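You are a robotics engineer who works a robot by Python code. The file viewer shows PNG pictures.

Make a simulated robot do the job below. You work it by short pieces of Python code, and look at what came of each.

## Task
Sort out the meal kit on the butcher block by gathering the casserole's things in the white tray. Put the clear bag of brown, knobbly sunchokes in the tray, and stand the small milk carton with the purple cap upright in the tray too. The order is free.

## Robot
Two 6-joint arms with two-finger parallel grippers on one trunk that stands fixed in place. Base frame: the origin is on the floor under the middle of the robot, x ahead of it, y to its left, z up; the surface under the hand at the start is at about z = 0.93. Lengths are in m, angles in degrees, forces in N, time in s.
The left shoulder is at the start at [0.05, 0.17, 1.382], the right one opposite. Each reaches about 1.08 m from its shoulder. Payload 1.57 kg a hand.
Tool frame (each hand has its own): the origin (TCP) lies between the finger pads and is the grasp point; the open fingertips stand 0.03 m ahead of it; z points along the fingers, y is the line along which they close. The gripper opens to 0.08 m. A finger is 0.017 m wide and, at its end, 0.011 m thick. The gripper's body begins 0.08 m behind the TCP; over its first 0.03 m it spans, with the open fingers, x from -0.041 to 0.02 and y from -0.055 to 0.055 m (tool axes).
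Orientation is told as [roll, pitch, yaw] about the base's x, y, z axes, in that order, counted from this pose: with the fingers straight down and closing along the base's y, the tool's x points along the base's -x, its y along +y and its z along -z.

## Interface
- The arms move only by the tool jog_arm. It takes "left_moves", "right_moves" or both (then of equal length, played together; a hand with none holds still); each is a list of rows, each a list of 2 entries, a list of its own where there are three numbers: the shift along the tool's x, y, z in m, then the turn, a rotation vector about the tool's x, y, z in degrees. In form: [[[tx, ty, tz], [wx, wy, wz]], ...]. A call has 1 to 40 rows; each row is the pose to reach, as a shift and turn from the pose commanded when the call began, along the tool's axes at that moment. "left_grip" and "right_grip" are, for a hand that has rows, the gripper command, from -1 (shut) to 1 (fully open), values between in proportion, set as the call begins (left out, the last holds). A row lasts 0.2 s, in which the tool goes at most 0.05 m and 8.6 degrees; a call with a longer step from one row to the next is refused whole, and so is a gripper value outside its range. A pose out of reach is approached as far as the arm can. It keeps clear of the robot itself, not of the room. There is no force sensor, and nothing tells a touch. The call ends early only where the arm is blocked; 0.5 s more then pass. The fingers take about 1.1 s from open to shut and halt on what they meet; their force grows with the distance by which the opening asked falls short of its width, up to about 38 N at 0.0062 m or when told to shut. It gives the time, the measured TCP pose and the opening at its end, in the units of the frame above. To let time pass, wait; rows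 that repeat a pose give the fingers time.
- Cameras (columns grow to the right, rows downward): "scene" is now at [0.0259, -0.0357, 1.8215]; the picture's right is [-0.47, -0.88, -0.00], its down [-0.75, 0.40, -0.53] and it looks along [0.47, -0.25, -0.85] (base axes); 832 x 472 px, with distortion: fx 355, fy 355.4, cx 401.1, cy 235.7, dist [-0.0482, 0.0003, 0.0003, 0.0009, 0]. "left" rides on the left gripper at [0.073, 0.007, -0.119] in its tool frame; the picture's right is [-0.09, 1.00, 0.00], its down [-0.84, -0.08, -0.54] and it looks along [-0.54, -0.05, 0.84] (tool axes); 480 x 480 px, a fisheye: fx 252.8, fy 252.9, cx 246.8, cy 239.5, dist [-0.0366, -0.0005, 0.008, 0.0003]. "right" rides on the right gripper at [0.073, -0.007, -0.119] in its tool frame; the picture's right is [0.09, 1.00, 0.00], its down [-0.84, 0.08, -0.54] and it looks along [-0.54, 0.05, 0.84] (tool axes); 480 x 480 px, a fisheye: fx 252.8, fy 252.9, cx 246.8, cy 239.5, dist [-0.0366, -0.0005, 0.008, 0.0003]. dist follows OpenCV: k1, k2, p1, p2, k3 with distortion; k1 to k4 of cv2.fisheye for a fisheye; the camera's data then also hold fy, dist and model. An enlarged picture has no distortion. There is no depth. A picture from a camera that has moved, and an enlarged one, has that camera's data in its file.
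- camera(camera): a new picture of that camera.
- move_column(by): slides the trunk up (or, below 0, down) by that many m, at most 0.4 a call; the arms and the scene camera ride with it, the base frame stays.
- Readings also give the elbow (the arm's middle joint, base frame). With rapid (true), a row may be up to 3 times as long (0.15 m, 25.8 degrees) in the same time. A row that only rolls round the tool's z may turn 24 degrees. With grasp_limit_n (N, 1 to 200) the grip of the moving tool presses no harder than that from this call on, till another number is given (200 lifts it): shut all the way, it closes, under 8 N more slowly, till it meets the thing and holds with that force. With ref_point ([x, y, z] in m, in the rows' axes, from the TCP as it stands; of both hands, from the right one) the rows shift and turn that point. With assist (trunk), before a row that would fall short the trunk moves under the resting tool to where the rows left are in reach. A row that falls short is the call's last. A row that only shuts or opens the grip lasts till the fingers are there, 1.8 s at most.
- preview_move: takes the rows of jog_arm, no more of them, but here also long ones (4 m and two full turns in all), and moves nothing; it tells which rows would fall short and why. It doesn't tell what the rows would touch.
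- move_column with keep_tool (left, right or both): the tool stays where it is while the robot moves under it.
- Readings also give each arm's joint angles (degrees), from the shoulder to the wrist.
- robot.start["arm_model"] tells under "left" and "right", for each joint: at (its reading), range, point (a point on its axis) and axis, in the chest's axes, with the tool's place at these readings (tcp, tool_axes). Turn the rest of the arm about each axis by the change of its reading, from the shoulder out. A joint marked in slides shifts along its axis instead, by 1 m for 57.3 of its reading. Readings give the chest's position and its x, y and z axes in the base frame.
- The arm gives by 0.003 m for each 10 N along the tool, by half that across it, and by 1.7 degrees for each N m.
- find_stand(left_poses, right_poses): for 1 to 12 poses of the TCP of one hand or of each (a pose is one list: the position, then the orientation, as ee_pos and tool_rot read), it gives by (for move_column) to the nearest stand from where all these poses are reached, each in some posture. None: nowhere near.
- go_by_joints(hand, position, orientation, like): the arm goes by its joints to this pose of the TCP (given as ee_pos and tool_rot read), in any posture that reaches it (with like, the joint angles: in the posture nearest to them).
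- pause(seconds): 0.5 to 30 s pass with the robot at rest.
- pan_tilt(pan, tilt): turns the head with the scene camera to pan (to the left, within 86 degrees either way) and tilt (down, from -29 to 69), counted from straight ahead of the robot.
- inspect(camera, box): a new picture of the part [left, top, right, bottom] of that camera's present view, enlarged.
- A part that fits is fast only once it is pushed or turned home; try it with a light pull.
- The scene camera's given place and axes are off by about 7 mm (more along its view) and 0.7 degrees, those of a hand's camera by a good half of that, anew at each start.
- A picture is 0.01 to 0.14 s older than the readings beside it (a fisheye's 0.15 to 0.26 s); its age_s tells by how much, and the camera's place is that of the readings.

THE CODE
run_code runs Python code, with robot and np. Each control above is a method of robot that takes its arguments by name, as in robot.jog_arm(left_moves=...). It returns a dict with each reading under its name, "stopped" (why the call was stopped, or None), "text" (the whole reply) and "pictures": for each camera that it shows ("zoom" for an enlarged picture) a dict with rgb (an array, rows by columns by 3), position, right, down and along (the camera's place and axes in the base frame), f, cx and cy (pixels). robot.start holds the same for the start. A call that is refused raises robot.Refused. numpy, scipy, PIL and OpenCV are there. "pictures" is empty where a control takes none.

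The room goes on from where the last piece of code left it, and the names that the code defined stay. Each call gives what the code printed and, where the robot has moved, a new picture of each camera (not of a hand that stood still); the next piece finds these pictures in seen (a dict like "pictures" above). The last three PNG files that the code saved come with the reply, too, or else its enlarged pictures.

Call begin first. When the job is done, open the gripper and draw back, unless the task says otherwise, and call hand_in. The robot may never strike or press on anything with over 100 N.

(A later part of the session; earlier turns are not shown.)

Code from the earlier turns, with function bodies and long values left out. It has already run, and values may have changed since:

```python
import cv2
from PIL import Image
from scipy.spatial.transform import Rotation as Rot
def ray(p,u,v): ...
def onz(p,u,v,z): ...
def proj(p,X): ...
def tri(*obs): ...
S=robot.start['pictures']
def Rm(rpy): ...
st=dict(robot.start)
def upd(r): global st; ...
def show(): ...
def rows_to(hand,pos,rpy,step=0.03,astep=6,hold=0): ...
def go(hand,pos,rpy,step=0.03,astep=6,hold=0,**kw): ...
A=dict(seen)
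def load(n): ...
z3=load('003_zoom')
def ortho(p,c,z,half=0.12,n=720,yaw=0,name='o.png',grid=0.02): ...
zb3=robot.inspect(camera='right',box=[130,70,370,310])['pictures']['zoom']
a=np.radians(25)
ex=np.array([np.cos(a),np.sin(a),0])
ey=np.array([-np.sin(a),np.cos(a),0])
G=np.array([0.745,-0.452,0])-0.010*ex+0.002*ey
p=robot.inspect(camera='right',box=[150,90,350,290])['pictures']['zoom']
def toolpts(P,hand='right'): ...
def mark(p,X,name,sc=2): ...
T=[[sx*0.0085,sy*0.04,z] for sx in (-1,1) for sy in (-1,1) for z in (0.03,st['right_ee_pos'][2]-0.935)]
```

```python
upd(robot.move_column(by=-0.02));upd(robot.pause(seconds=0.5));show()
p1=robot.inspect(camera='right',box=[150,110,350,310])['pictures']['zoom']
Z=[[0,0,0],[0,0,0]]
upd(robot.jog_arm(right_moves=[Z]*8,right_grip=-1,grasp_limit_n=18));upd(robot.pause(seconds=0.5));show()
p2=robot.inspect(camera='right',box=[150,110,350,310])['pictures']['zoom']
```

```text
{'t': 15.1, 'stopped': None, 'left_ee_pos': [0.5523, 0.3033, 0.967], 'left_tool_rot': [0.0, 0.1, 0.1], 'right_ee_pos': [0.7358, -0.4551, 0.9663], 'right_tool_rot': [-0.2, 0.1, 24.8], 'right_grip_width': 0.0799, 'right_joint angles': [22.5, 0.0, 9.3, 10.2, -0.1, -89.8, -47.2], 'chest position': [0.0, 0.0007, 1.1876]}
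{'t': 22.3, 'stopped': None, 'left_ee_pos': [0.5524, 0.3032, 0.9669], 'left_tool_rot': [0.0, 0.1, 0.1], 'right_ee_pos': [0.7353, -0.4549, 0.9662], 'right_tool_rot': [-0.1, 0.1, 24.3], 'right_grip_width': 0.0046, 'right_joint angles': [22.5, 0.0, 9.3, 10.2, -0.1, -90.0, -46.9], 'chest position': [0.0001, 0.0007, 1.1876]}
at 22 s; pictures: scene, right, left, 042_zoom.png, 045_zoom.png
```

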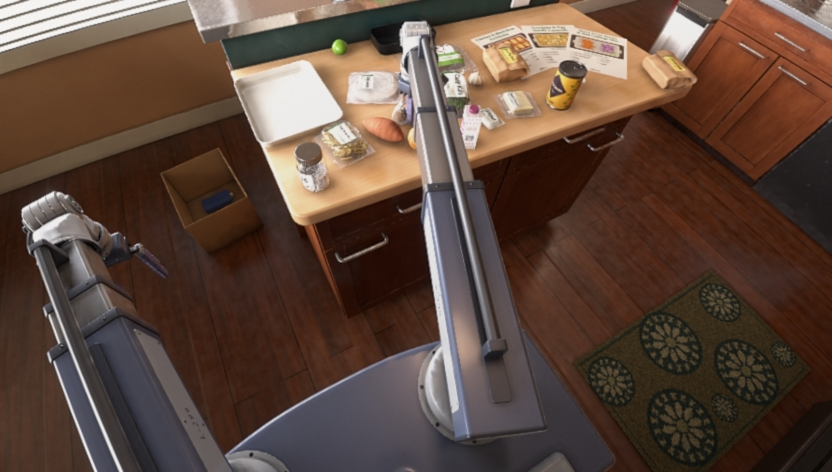

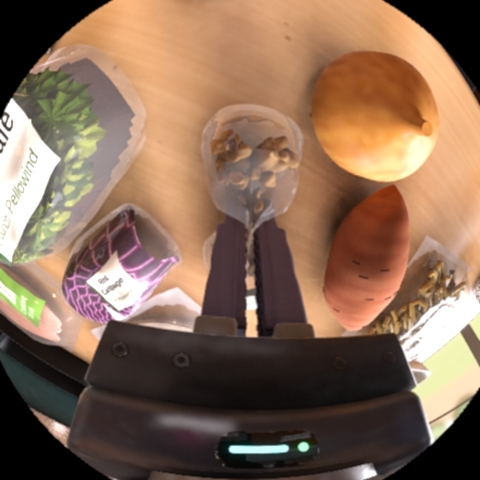

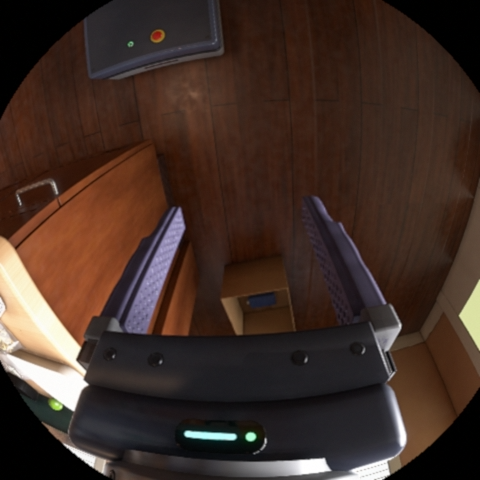

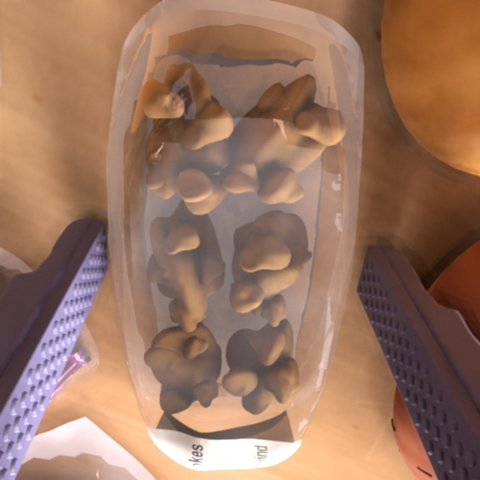

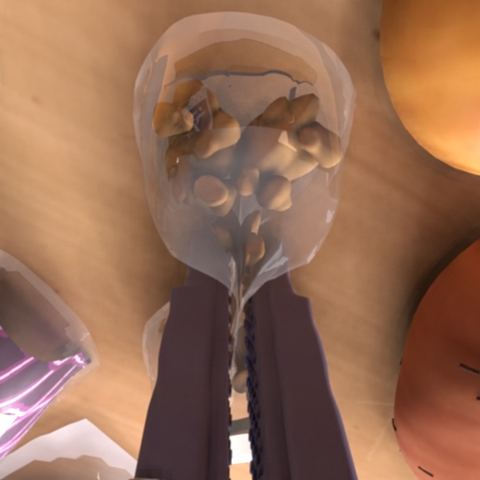

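```python
upd(robot.move_column(by=0.04));upd(robot.pause(seconds=0.5));show()
p2=robot.inspect(camera='right',box=[150,80,350,280])['pictures']['zoom']
p3=robot.inspect(camera='scene',box=[340,60,480,170])['pictures']['zoom']
```

```text
{'t': 24.4, 'stopped': None, 'left_ee_pos': [0.553, 0.3045, 1.0057], 'left_tool_rot': [0.0, 0.1, 0.1], 'right_ee_pos': [0.7354, -0.4543, 1.0067], 'right_tool_rot': [-0.1, 0.2, 24.3], 'right_grip_width': 0.0052, 'right_joint angles': [22.5, 0.0, 9.3, 10.2, -0.1, -90.1, -46.9], 'chest position': [0.0011, -0.0007, 1.2262]}
at 25 s; pictures: scene, right, left, 049_zoom.png, 050_zoom.png
```

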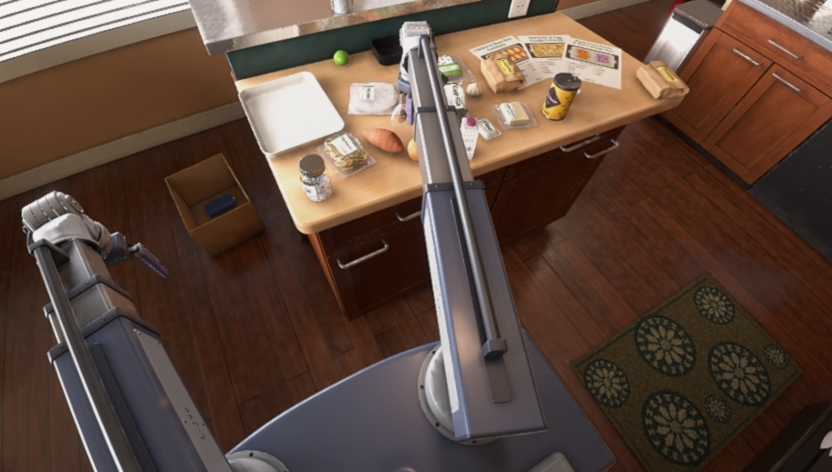

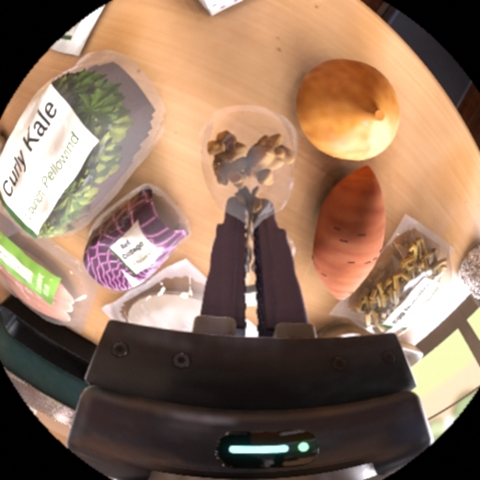

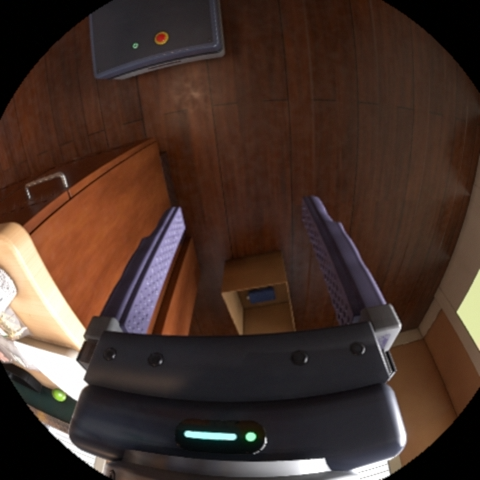

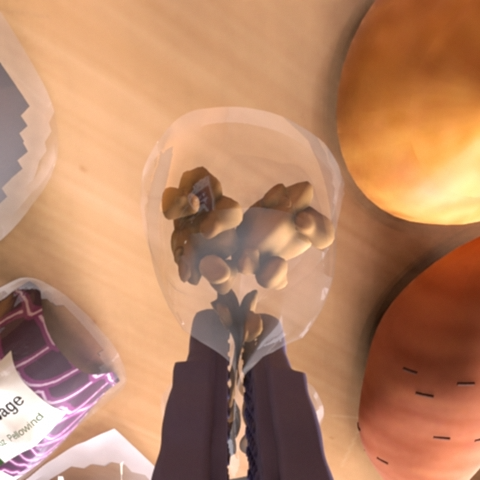

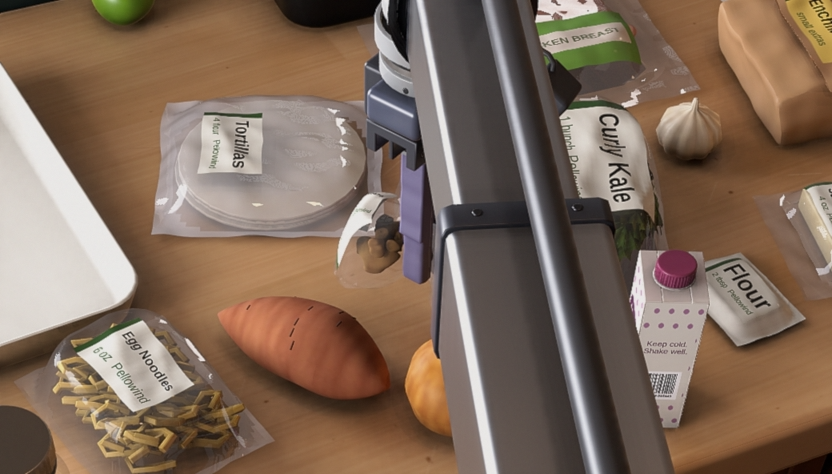

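```python
upd(robot.move_column(by=0.07));show()
z=st['right_ee_pos'][2]
rows=rows_to('right',[0.915,-0.157,z],[0,0,90],step=0.02,astep=4)
print(len(rows),robot.preview_move(right_moves=rows)['text'])
upd(robot.jog_arm(right_moves=rows));upd(robot.pause(seconds=0.7));show()
p2=robot.camera(camera='right')['pictures']['right']
ortho(p2,[0.95,-0.157],0.955,half=0.2,name='o1.png')
```

```text
{'t': 28.7, 'stopped': None, 'left_ee_pos': [0.5528, 0.3032, 1.0767], 'left_tool_rot': [0.0, 0.1, 0.1], 'right_ee_pos': [0.7357, -0.4547, 1.0752], 'right_tool_rot': [-0.1, 0.2, 24.3], 'right_grip_width': 0.0052, 'right_joint angles': [22.5, 0.0, 9.3, 10.2, -0.1, -90.1, -46.9], 'chest position': [0.0004, 0.0004, 1.297]}
18 right hand would fall short: row 16 (row 16: the arm is stretched; short by 0.01 m and 2.0 degrees; another posture of the arm reaches the last pose; with assist the robot looks for a place from which the rows are in reach)
{'t': 33.6, 'stopped': None, 'left_ee_pos': [0.553, 0.3033, 1.076], 'left_tool_rot': [-0.1, 0.1, 0.1], 'right_ee_pos': [0.914, -0.1569, 1.0752], 'right_tool_rot': [0.1, 0.0, 90.0], 'right_grip_width': 0.0054, 'right_joint angles': [-0.9, 0.0, 12.9, 13.6, 0.1, -90.1, -89.2], 'chest position': [0.0002, 0.0003, 1.2978]}
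at 34 s; pictures: scene, right, left, o1.png
```

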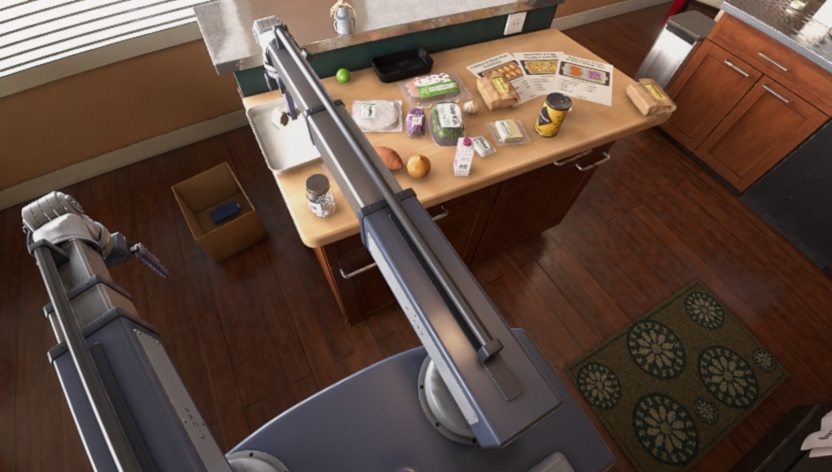

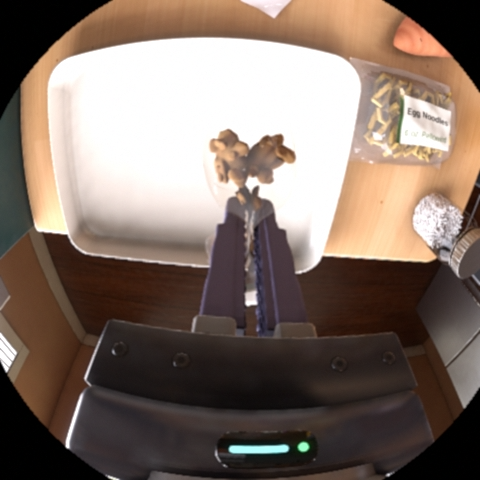

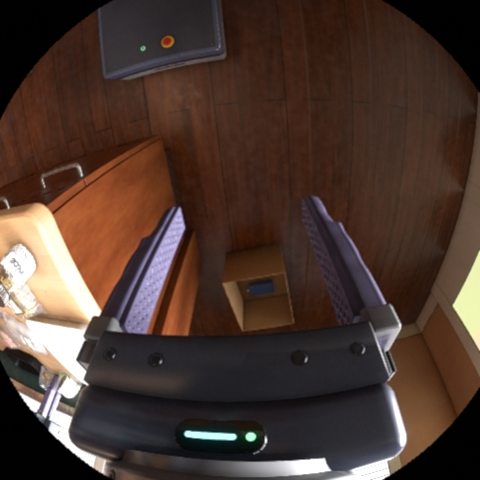

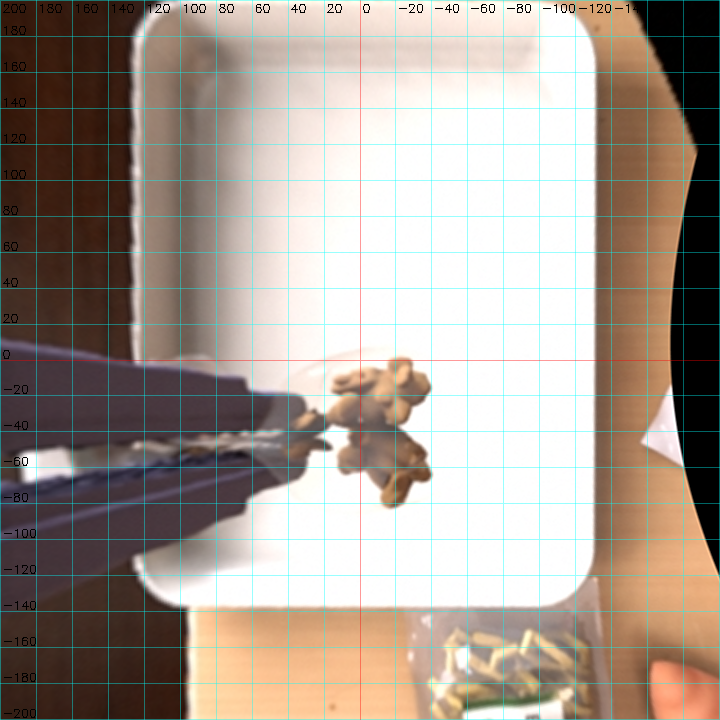

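```python
upd(robot.move_column(by=-0.075));upd(robot.pause(seconds=0.5));show()
pT=robot.camera(camera='right')['pictures']['right']
print('rim corner',tri((p2,352,61),(S['right'],440,287)))
upd(robot.move_column(by=0.973-st['right_ee_pos'][2]));upd(robot.pause(seconds=0.5));show()
p3=robot.inspect(camera='scene',box=[220,50,360,160])['pictures']['zoom']
```

```text
{'t': 37.2, 'stopped': None, 'left_ee_pos': [0.5524, 0.3039, 1.0004], 'left_tool_rot': [-0.1, 0.1, 0.1], 'right_ee_pos': [0.9124, -0.1565, 1.0005], 'right_tool_rot': [0.1, 0.1, 90.0], 'right_grip_width': 0.0052, 'right_joint angles': [-0.9, 0.0, 12.9, 13.6, 0.1, -90.1, -89.1], 'chest position': [0.0006, 0.0013, 1.221]}
rim corner (array([ 0.7975, -0.2265,  1.0375]), [0.0714, 0.0714])
{'t': 39.0, 'stopped': None, 'left_ee_pos': [0.5536, 0.3025, 0.9749], 'left_tool_rot': [-0.1, 0.1, 0.1], 'right_ee_pos': [0.9125, -0.1561, 0.9741], 'right_tool_rot': [0.1, 0.0, 90.0], 'right_grip_width': 0.0054, 'right_joint angles': [-0.9, 0.0, 12.9, 13.6, 0.1, -90.1, -89.1], 'chest position': [0.001, -0.0, 1.1936]}
at 39 s; pictures: scene, right, left, 063_zoom.png
```

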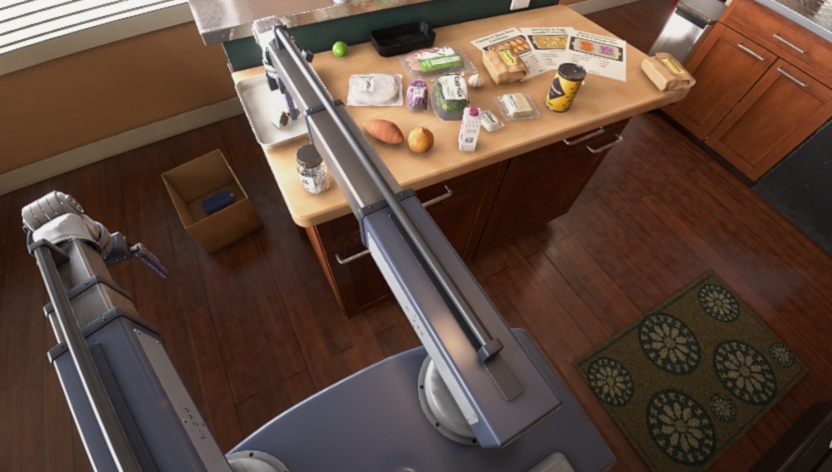

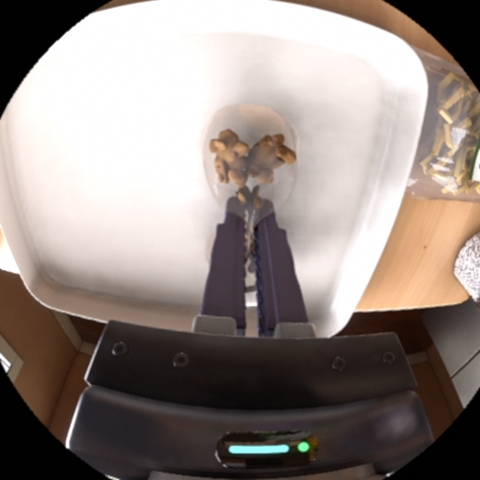

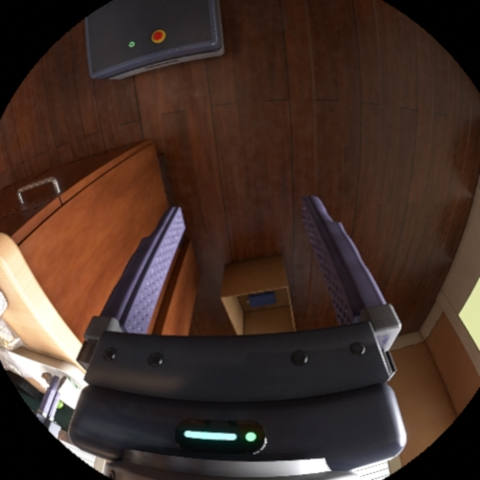

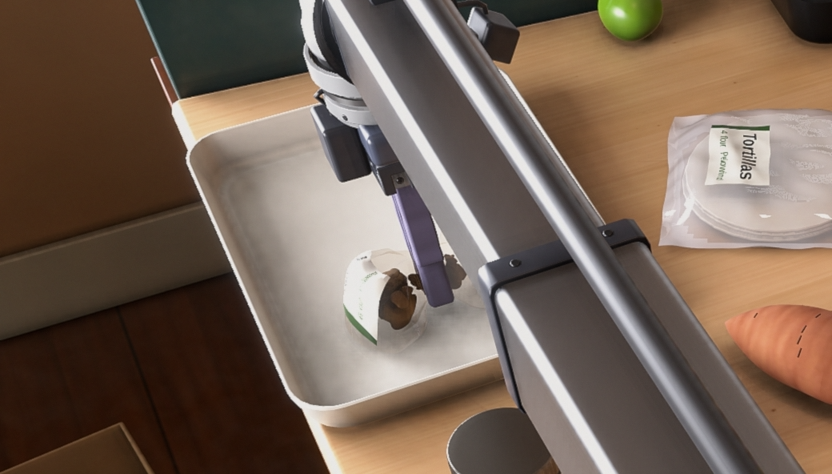

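```python
upd(robot.move_column(by=-0.003))
for g in (-0.5,0,0.5,1):
    upd(robot.jog_arm(right_moves=[Z]*3,right_grip=g));print(st['right_grip_width'],st['right_ee_pos'])
upd(robot.pause(seconds=0.7))
p2=robot.inspect(camera='right',box=[140,80,360,300])['pictures']['zoom']
upd(robot.move_column(by=0.03));upd(robot.move_column(by=0.15));upd(robot.pause(seconds=0.7));show()
pT2=robot.camera(camera='right')['pictures']['right']
```

```text
0.0203 [0.9129, -0.1553, 0.972]
0.0402 [0.913, -0.1555, 0.972]
0.0604 [0.9134, -0.1569, 0.9706]
0.0802 [0.9132, -0.1552, 0.9717]
{'t': 52.2, 'stopped': None, 'left_ee_pos': [0.5531, 0.3036, 1.1501], 'left_tool_rot': [-0.1, 0.1, 0.1], 'right_ee_pos': [0.9134, -0.1563, 1.1501], 'right_tool_rot': [-0.2, 0.0, 90.0], 'right_grip_width': 0.0802, 'right_joint angles': [-0.9, 0.0, 12.9, 13.6, 0.0, -89.8, -89.2], 'chest position': [0.0016, -0.0007, 1.3707]}
at 52 s; pictures: scene, right, left, 071_zoom.png
```

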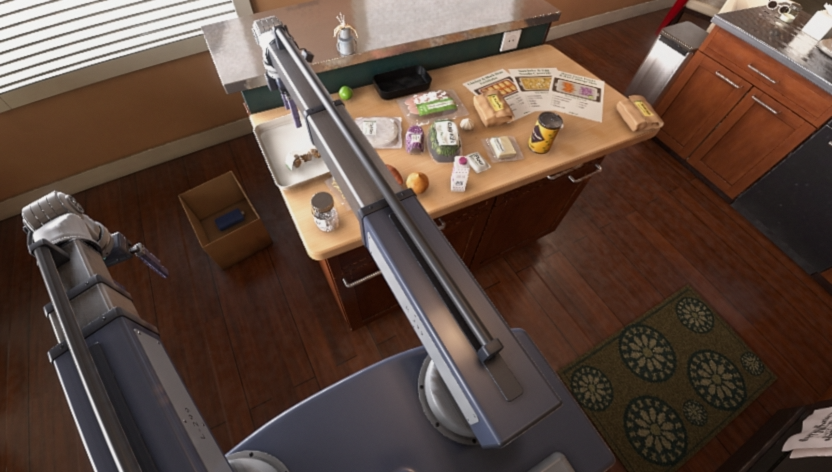

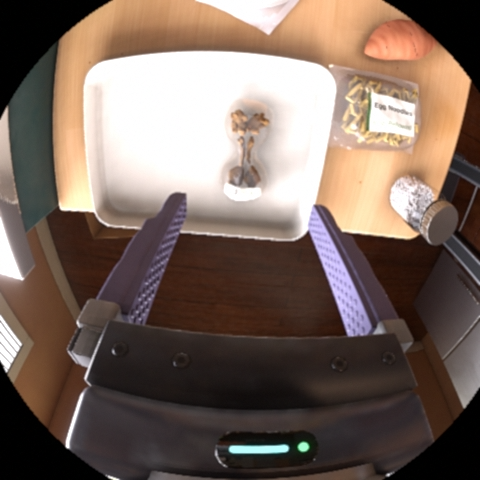

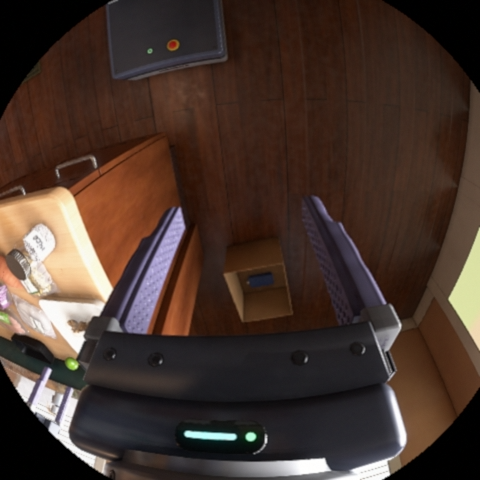

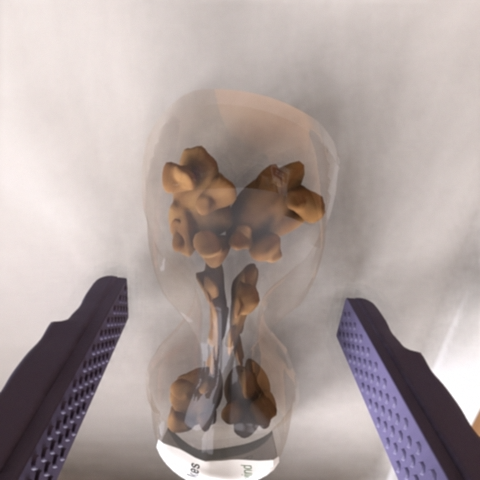

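```python
L=0.2197
def rows_xy(xy,rpy,step=0.025,astep=5,hand='right'):
    p0=np.array(st[hand+'_ee_pos']);r0=np.array(st[hand+'_tool_rot']);Ra=Rm(r0);rpy=np.array(rpy,float)
    zw=p0[2]-L*Ra[2,2]
    n=max(1,int(np.ceil(max(np.linalg.norm(np.array(xy)-p0[:2])/step,np.linalg.norm(rpy-r0)/astep))))
    rows=[]
    for i in range(1,n+1):
        s=i/n;R=Rm(r0+(rpy-r0)*s);p=np.r_[p0[:2]+(np.array(xy)-p0[:2])*s,zw+L*R[2,2]]
        rows.append([(Ra.T@(p-p0)).tolist(),Rot.from_matrix(Ra.T@R).as_rotvec(degrees=True).tolist()])
    return rows
def goxy(xy,rpy,**k):
    rows=rows_xy(xy,rpy,**k);t=robot.preview_move(right_moves=rows)['text']
    if 'every row' not in t: print('NOT MOVED',t);return False
    r=upd(robot.jog_arm(right_moves=rows))
    if r['stopped']: print(r['text'])
    return True
C=np.array([0.5955,-0.553]);a=np.radians(-29.2);cx=np.array([np.cos(a),np.sin(a)]);cy=np.array([-np.sin(a),np.cos(a)])
if goxy([0.75,-0.35],[0,0,10]):
    goxy(C-0.003*cx,[0,-30,-29.2])
upd(robot.pause(seconds=0.7));show()
```

```text
{'t': 59.6, 'stopped': None, 'left_ee_pos': [0.5517, 0.3032, 1.1508], 'left_tool_rot': [0.0, 0.1, 0.1], 'right_ee_pos': [0.5935, -0.55, 1.181], 'right_tool_rot': [0.0, -30.2, -29.2], 'right_grip_width': 0.0802, 'right_joint angles': [36.2, 0.0, 4.1, 4.7, 4.0, -60.0, -8.0], 'chest position': [0.0001, -0.0014, 1.3713]}
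at 60 s; pictures: scene, right
```

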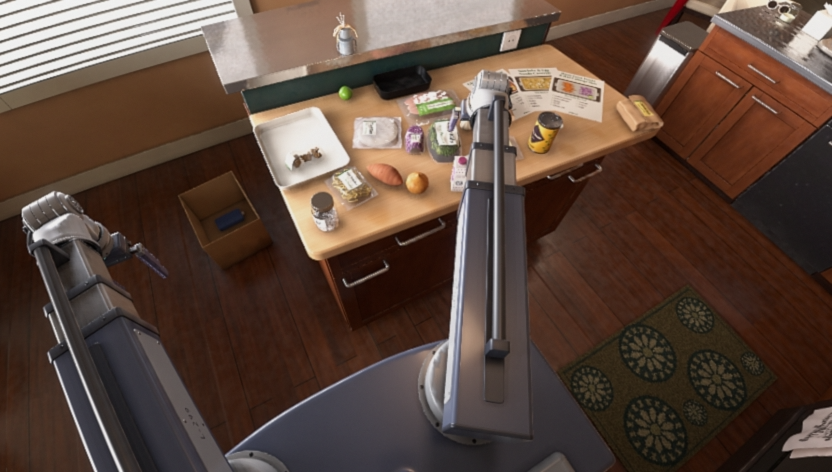

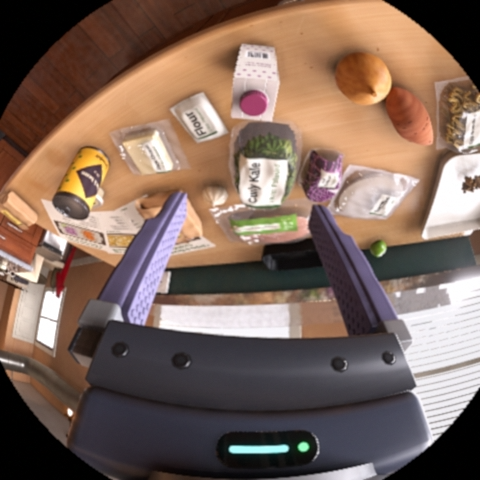

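```python
upd(robot.move_column(by=-0.095));upd(robot.pause(seconds=0.7));show()
pc=robot.inspect(camera='right',box=[160,60,340,240])['pictures']['zoom']
box=[[*(C+sx*0.0235*cx+sy*0.020*cy),z] for sx in(-1,1) for sy in(-1,1) for z in (0.931,1.038)]
mark(pc,np.array(box),'o1.png')
```

```text
{'t': 62.0, 'stopped': None, 'left_ee_pos': [0.5521, 0.3029, 1.0563], 'left_tool_rot': [0.0, 0.1, 0.1], 'right_ee_pos': [0.5924, -0.5503, 1.0858], 'right_tool_rot': [-0.1, -30.4, -29.2], 'right_grip_width': 0.0802, 'right_joint angles': [36.1, 0.0, 4.1, 4.7, 4.0, -59.9, -8.0], 'chest position': [-0.0009, -0.0013, 1.2756]}
at 62 s; pictures: scene, right, left, o1.png
```

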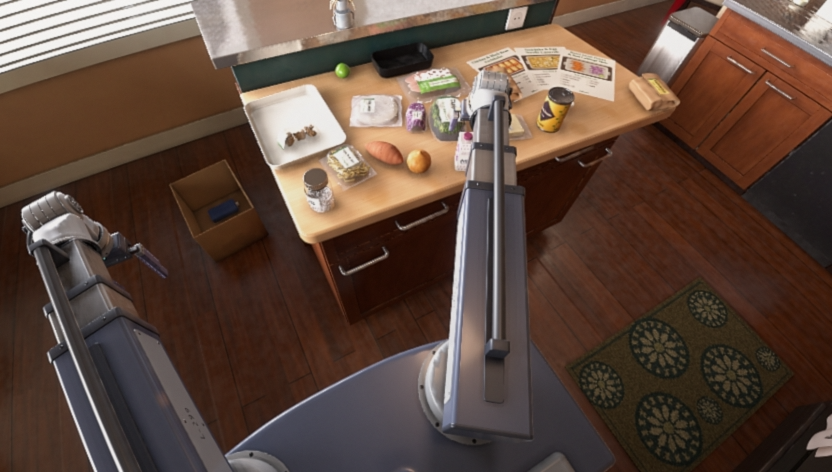

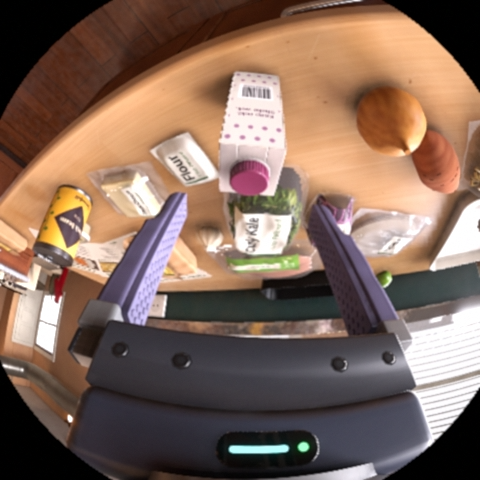

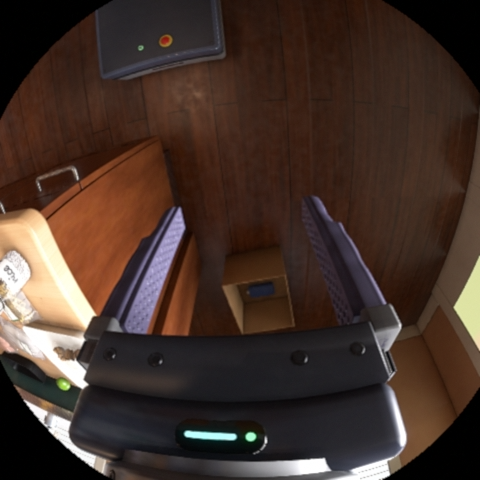

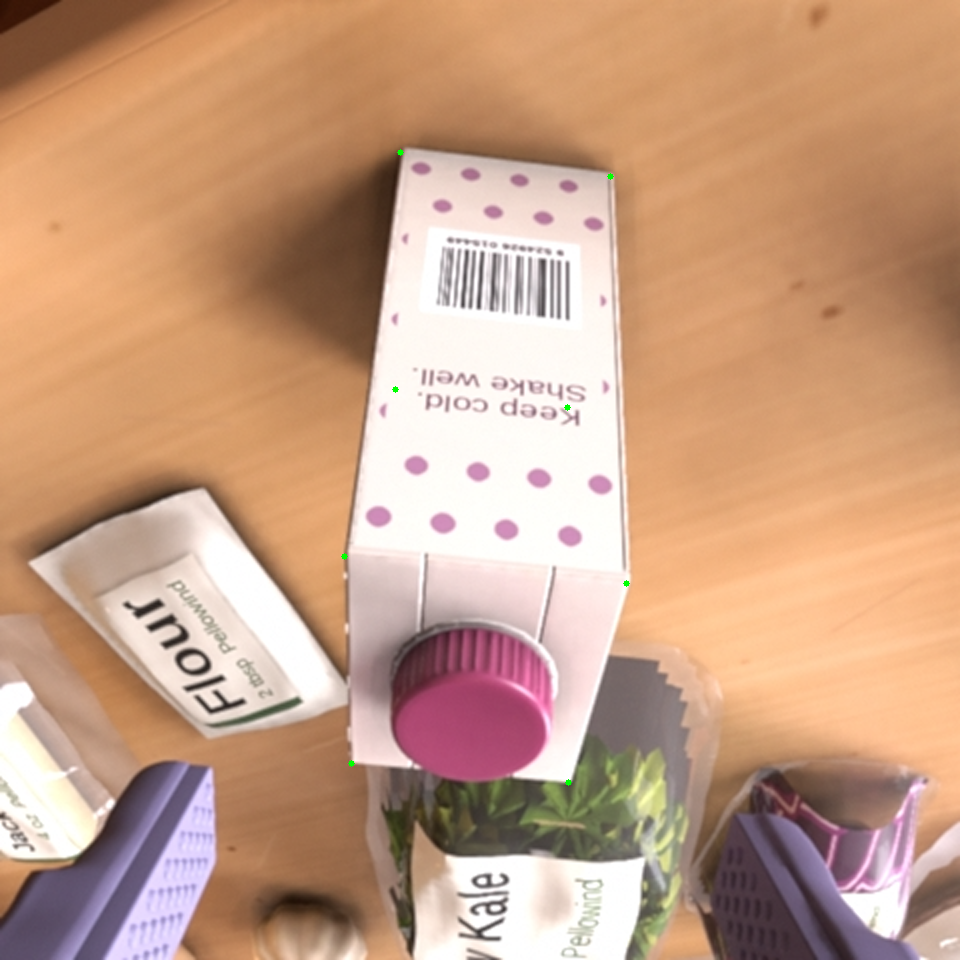

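```python
upd(robot.move_column(by=1.006-st['right_ee_pos'][2]));upd(robot.pause(seconds=0.5));show()
print('offset',(np.array(st['right_ee_pos'][:2])-C)@cx,(np.array(st['right_ee_pos'][:2])-C)@cy)
pc0=robot.inspect(camera='right',box=[150,80,350,340])['pictures']['zoom']
upd(robot.jog_arm(right_moves=[Z]*2,right_grip=0.3))
upd(robot.jog_arm(right_moves=[Z]*2,right_grip=-1,grasp_limit_n=12));upd(robot.pause(seconds=0.7));show()
pc1=robot.inspect(camera='right',box=[150,80,350,340])['pictures']['zoom']
grasp=dict(st)
```

```text
{'t': 64.0, 'stopped': None, 'left_ee_pos': [0.5522, 0.302, 0.9761], 'left_tool_rot': [0.0, 0.1, 0.1], 'right_ee_pos': [0.5925, -0.5506, 1.0057], 'right_tool_rot': [-0.1, -30.3, -29.2], 'right_grip_width': 0.0802, 'right_joint angles': [36.2, 0.0, 4.1, 4.7, 4.0, -60.0, -8.1], 'chest position': [-0.0001, -0.0003, 1.1963]}
offset -0.0037896294137424232 0.0006314340080314038
{'t': 70.1, 'stopped': None, 'left_ee_pos': [0.5523, 0.3021, 0.9761], 'left_tool_rot': [0.0, 0.1, 0.1], 'right_ee_pos': [0.5932, -0.5527, 1.0058], 'right_tool_rot': [0.1, -29.9, -29.3], 'right_grip_width': 0.0397, 'right_joint angles': [36.3, 0.0, 4.1, 4.7, 4.1, -60.1, -8.1], 'chest position': [-0.0001, -0.0003, 1.1963]}
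at 70 s; pictures: scene, right, left, 089_zoom.png, 093_zoom.png
```

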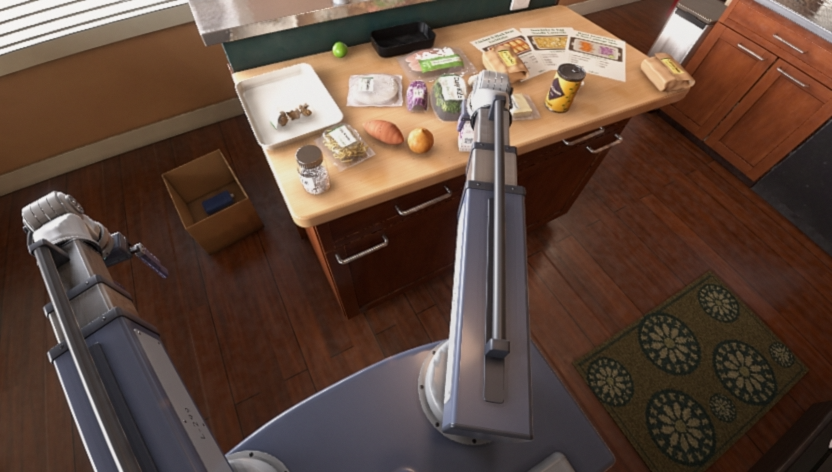

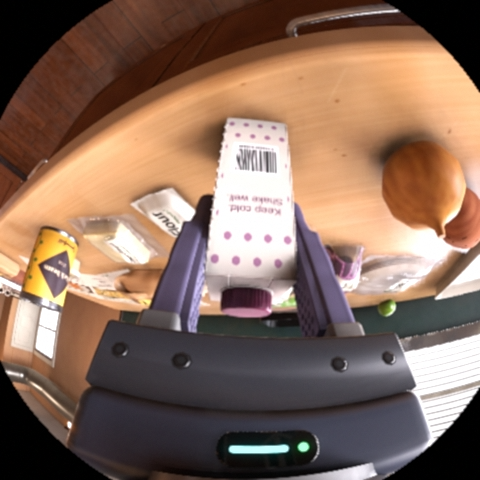

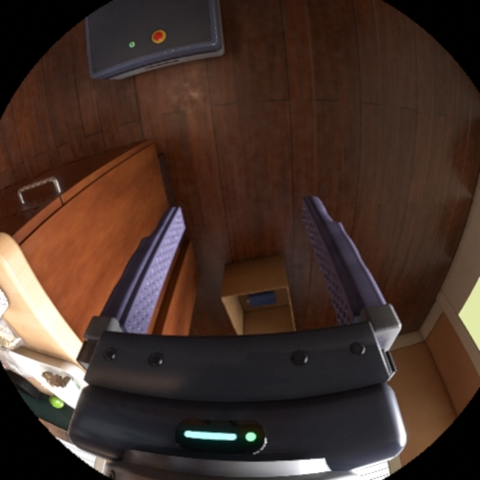

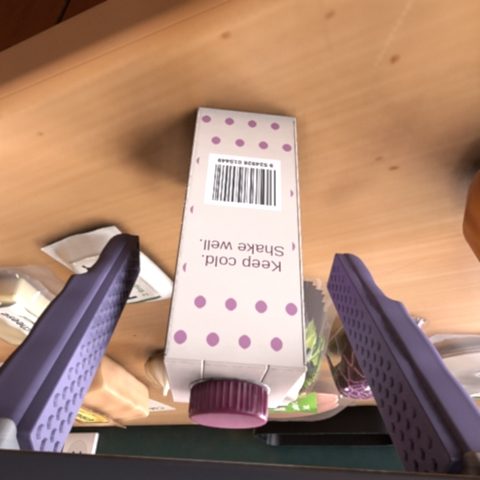

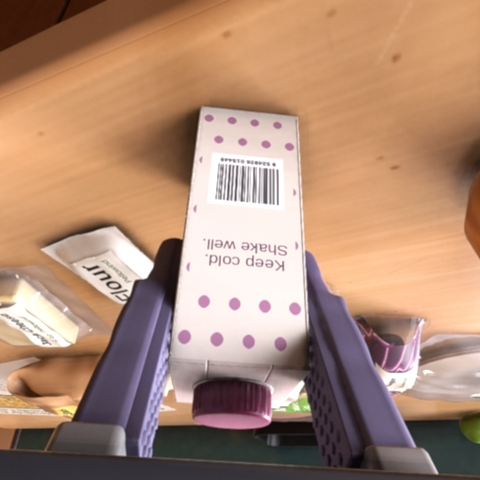

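```python
upd(robot.move_column(by=0.02));upd(robot.move_column(by=0.11));upd(robot.pause(seconds=0.5));show()
pc2=robot.inspect(camera='right',box=[150,80,350,340])['pictures']['zoom']
if abs(st['right_grip_width']-0.0397)<0.003:
    goxy([1.015,-0.16],[0,-30,0],step=0.02)
upd(robot.pause(seconds=0.7));show()
pc3=robot.inspect(camera='right',box=[150,80,350,340])['pictures']['zoom']
```

```text
{'t': 73.4, 'stopped': None, 'left_ee_pos': [0.5517, 0.3023, 1.1051], 'left_tool_rot': [0.0, 0.1, 0.1], 'right_ee_pos': [0.594, -0.5515, 1.1355], 'right_tool_rot': [-0.1, -30.1, -29.3], 'right_grip_width': 0.0397, 'right_joint angles': [36.3, 0.0, 4.1, 4.7, 4.1, -60.1, -8.1], 'chest position': [0.0, -0.0006, 1.3262]}
{'t': 80.3, 'stopped': None, 'left_ee_pos': [0.5527, 0.3037, 1.1053], 'left_tool_rot': [-0.1, 0.1, 0.1], 'right_ee_pos': [1.0128, -0.1569, 1.1359], 'right_tool_rot': [0.1, -30.1, 0.3], 'right_grip_width': 0.0397, 'right_joint angles': [-0.8, 0.0, 12.7, 13.2, -0.3, -59.9, 0.7], 'chest position': [0.0008, -0.0005, 1.3265]}
at 80 s; pictures: scene, right, left, 098_zoom.png, 102_zoom.png
```

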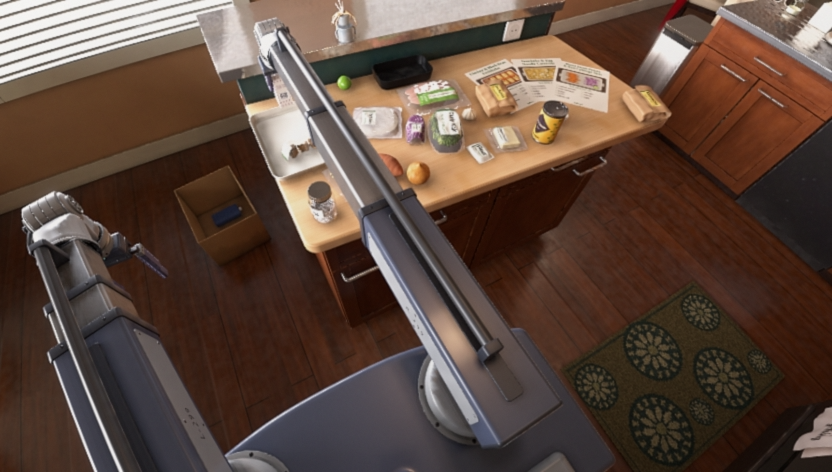

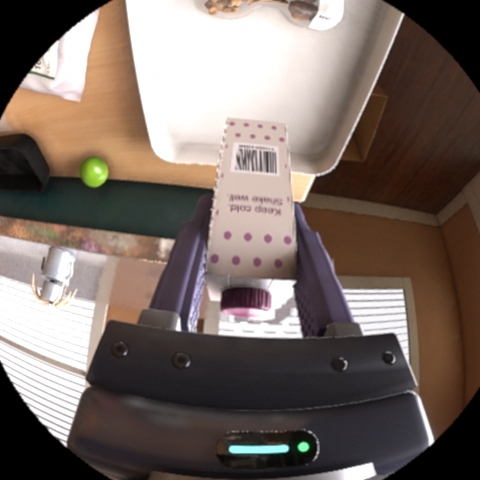

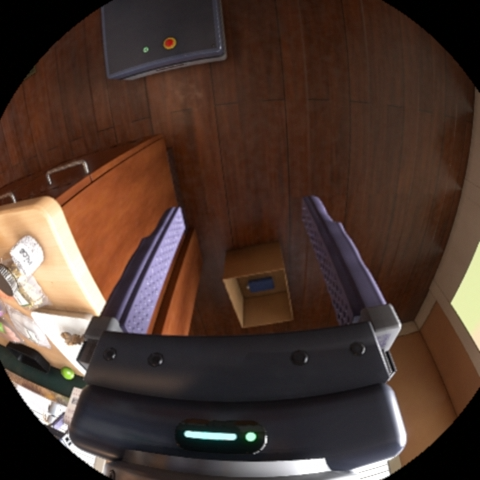

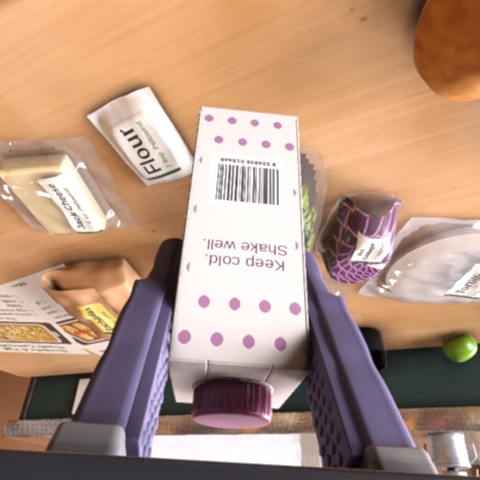

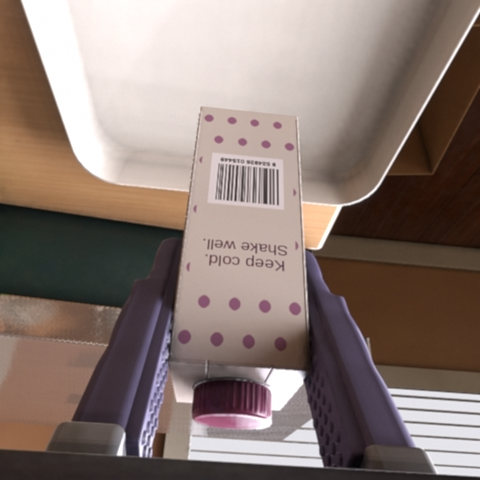

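```python
upd(robot.move_column(by=1.02-st['right_ee_pos'][2]));upd(robot.pause(seconds=0.5));show()
ref=robot.inspect(camera='right',box=[150,80,350,340])['pictures']['zoom']
def shift(a,b):
    A_=cv2.cvtColor(a['rgb'],cv2.COLOR_RGB2GRAY).astype(np.float32)[115:210,205:290]
    B_=cv2.cvtColor(b['rgb'],cv2.COLOR_RGB2GRAY).astype(np.float32)[115:210,205:290]
    W=np.eye(2,3,dtype=np.float32);_,W=cv2.findTransformECC(A_,B_,W,cv2.MOTION_TRANSLATION);return W[:,2]
for i in range(3):
    upd(robot.move_column(by=-0.003));upd(robot.pause(seconds=0.5))
    q=robot.inspect(camera='right',box=[150,80,350,340])['pictures']['zoom']
    s=shift(ref,q)
    print(st['right_ee_pos'],st['right_tool_rot'],st['chest position'],st['right_joint angles'],s)
    if np.linalg.norm(s)>0.6: break
```

```text
{'t': 82.7, 'stopped': None, 'left_ee_pos': [0.5525, 0.304, 0.9902], 'left_tool_rot': [-0.1, 0.1, 0.1], 'right_ee_pos': [1.0132, -0.1577, 1.0195], 'right_tool_rot': [0.0, -30.0, 0.2], 'right_grip_width': 0.0397, 'right_joint angles': [-0.8, 0.0, 12.7, 13.2, -0.4, -59.9, 0.7], 'chest position': [0.0003, 0.0004, 1.2108]}
[1.0125, -0.1563, 1.0155] [0.0, -30.1, 0.2] [0.0013, -0.0001, 1.208] [-0.8, 0.0, 12.7, 13.2, -0.3, -59.9, 0.7] [-0.0276  0.0604]
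[1.0123, -0.1576, 1.0127] [0.0, -30.1, 0.2] [0.0019, -0.0002, 1.2047] [-0.9, 0.0, 12.7, 13.2, -0.4, -59.9, 0.8] [-0.028   0.0647]
[1.0131, -0.1569, 1.0087] [0.0, -30.1, 0.2] [0.0013, 0.0005, 1.2017] [-0.8, 0.0, 12.7, 13.2, -0.4, -59.8, 0.7] [-0.0244  0.1389]
at 86 s; pictures: scene, right, left, 109_zoom.png, 112_zoom.png, 115_zoom.png
```

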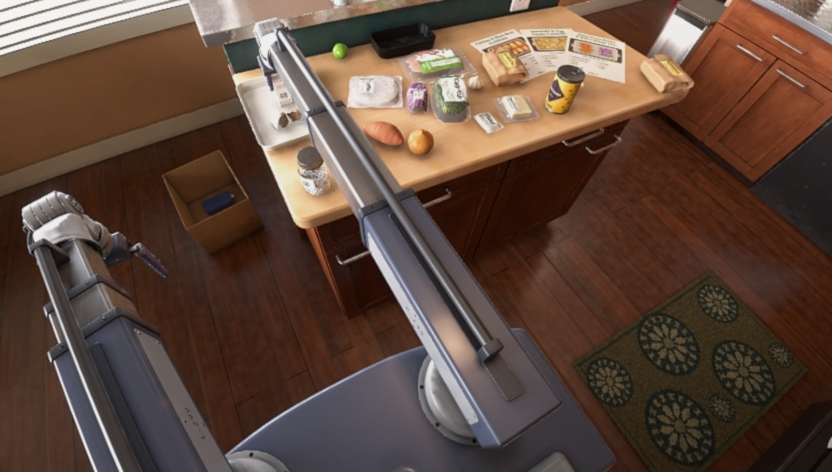

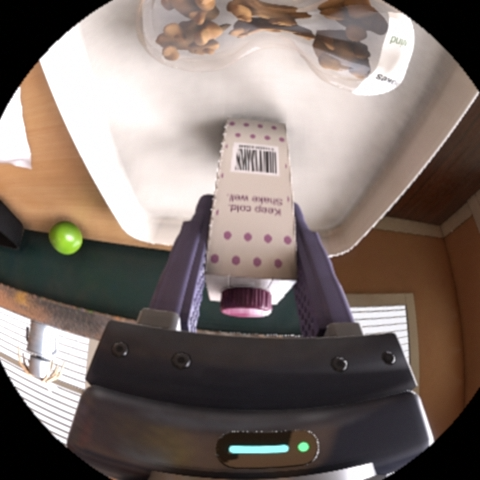

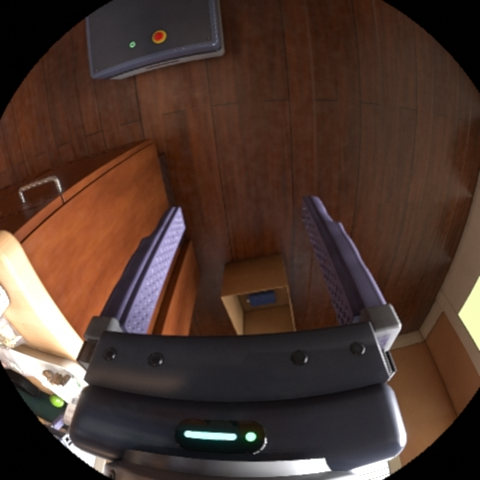

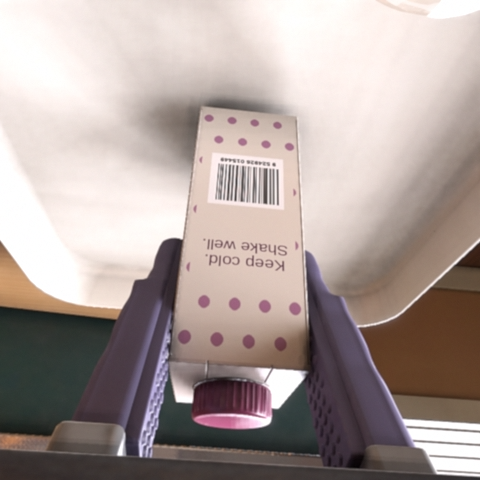

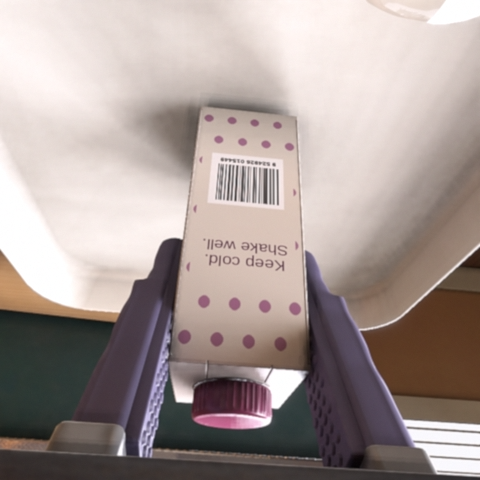

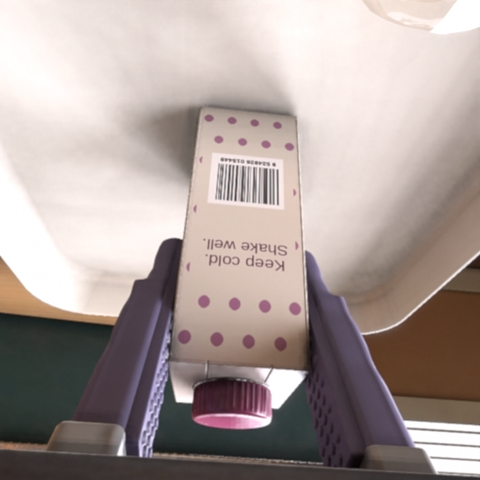

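```python
upd(robot.move_column(by=-0.0015));upd(robot.pause(seconds=0.5))
q=robot.inspect(camera='right',box=[150,80,350,340])['pictures']['zoom']
print(st['right_ee_pos'],st['right_tool_rot'],st['chest position'],shift(ref,q))
for g in (0.15,0.5,1):
    upd(robot.jog_arm(right_moves=[Z]*3,right_grip=g));print(st['right_grip_width'],st['right_ee_pos'])
upd(robot.pause(seconds=0.7))
q=robot.inspect(camera='right',box=[150,80,350,340])['pictures']['zoom'];print(shift(ref,q))
```

```text
[1.0131, -0.1571, 1.0085] [0.1, -30.2, 0.2] [0.0002, 0.0017, 1.2004] [-0.022   0.0962]
0.0452 [1.0129, -0.1577, 1.0083]
0.0599 [1.0116, -0.1579, 1.0071]
0.0794 [1.0123, -0.157, 1.0084]
[-1.0502  2.8848]
at 92 s; pictures: scene, right, 119_zoom.png, 124_zoom.png
```

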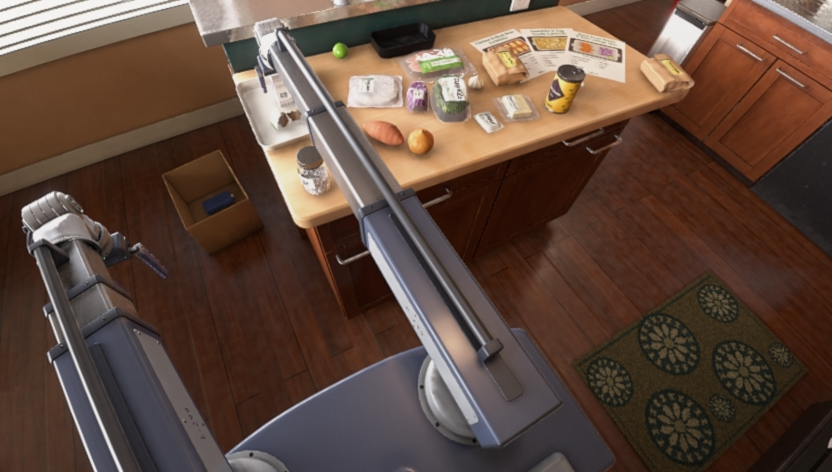

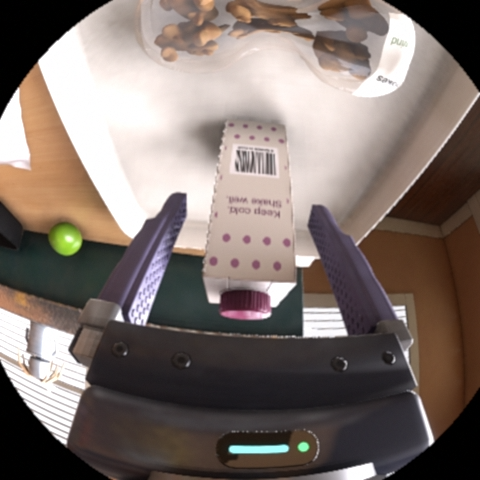

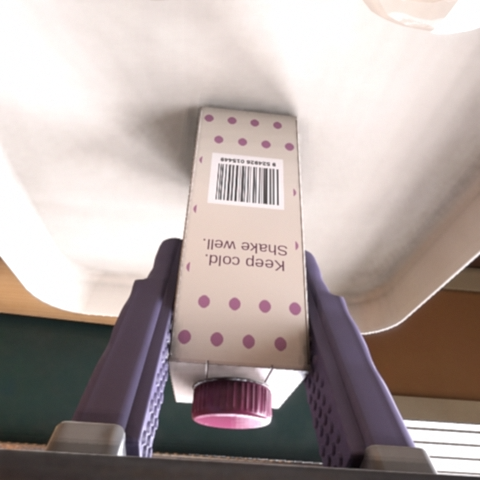

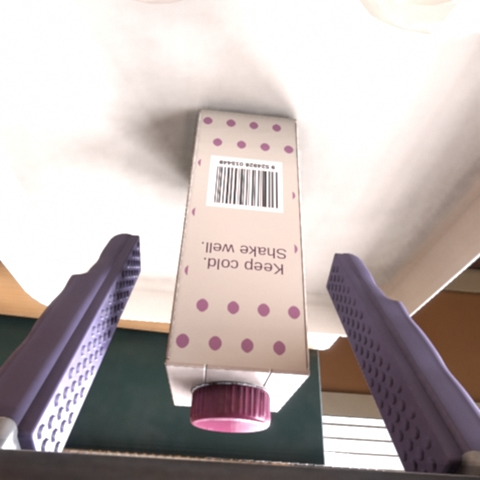

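```python
upd(robot.move_column(by=1.3816-st['chest position'][2]))
goxy([0.55,-0.66],[0,0,0],step=0.035)
upd(robot.pause(seconds=2));show()
q=robot.inspect(camera='scene',box=[240,90,380,200])['pictures']['zoom']
Image.fromarray(q['rgb']).save('o1.png')
f=robot.camera(camera='scene')['pictures']['scene']
cr=lambda p:cv2.resize(p['rgb'][55:265,240:540],None,fx=3,fy=3,interpolation=cv2.INTER_CUBIC)
Image.fromarray(np.vstack([cr(A['scene']),cr(f)])).save('o2.png')
```

```text
{'t': 100.8, 'stopped': None, 'left_ee_pos': [0.5525, 0.303, 1.1601], 'left_tool_rot': [0.0, 0.1, 0.1], 'right_ee_pos': [0.55, -0.6606, 1.1608], 'right_tool_rot': [-0.1, 0.1, 0.3], 'right_grip_width': 0.0794, 'right_joint angles': [44.4, 0.0, 8.3, 8.8, -0.1, -90.0, -44.7], 'chest position': [0.0004, -0.0017, 1.3808]}
at 101 s; pictures: scene, right, left, o1.png, o2.png
```

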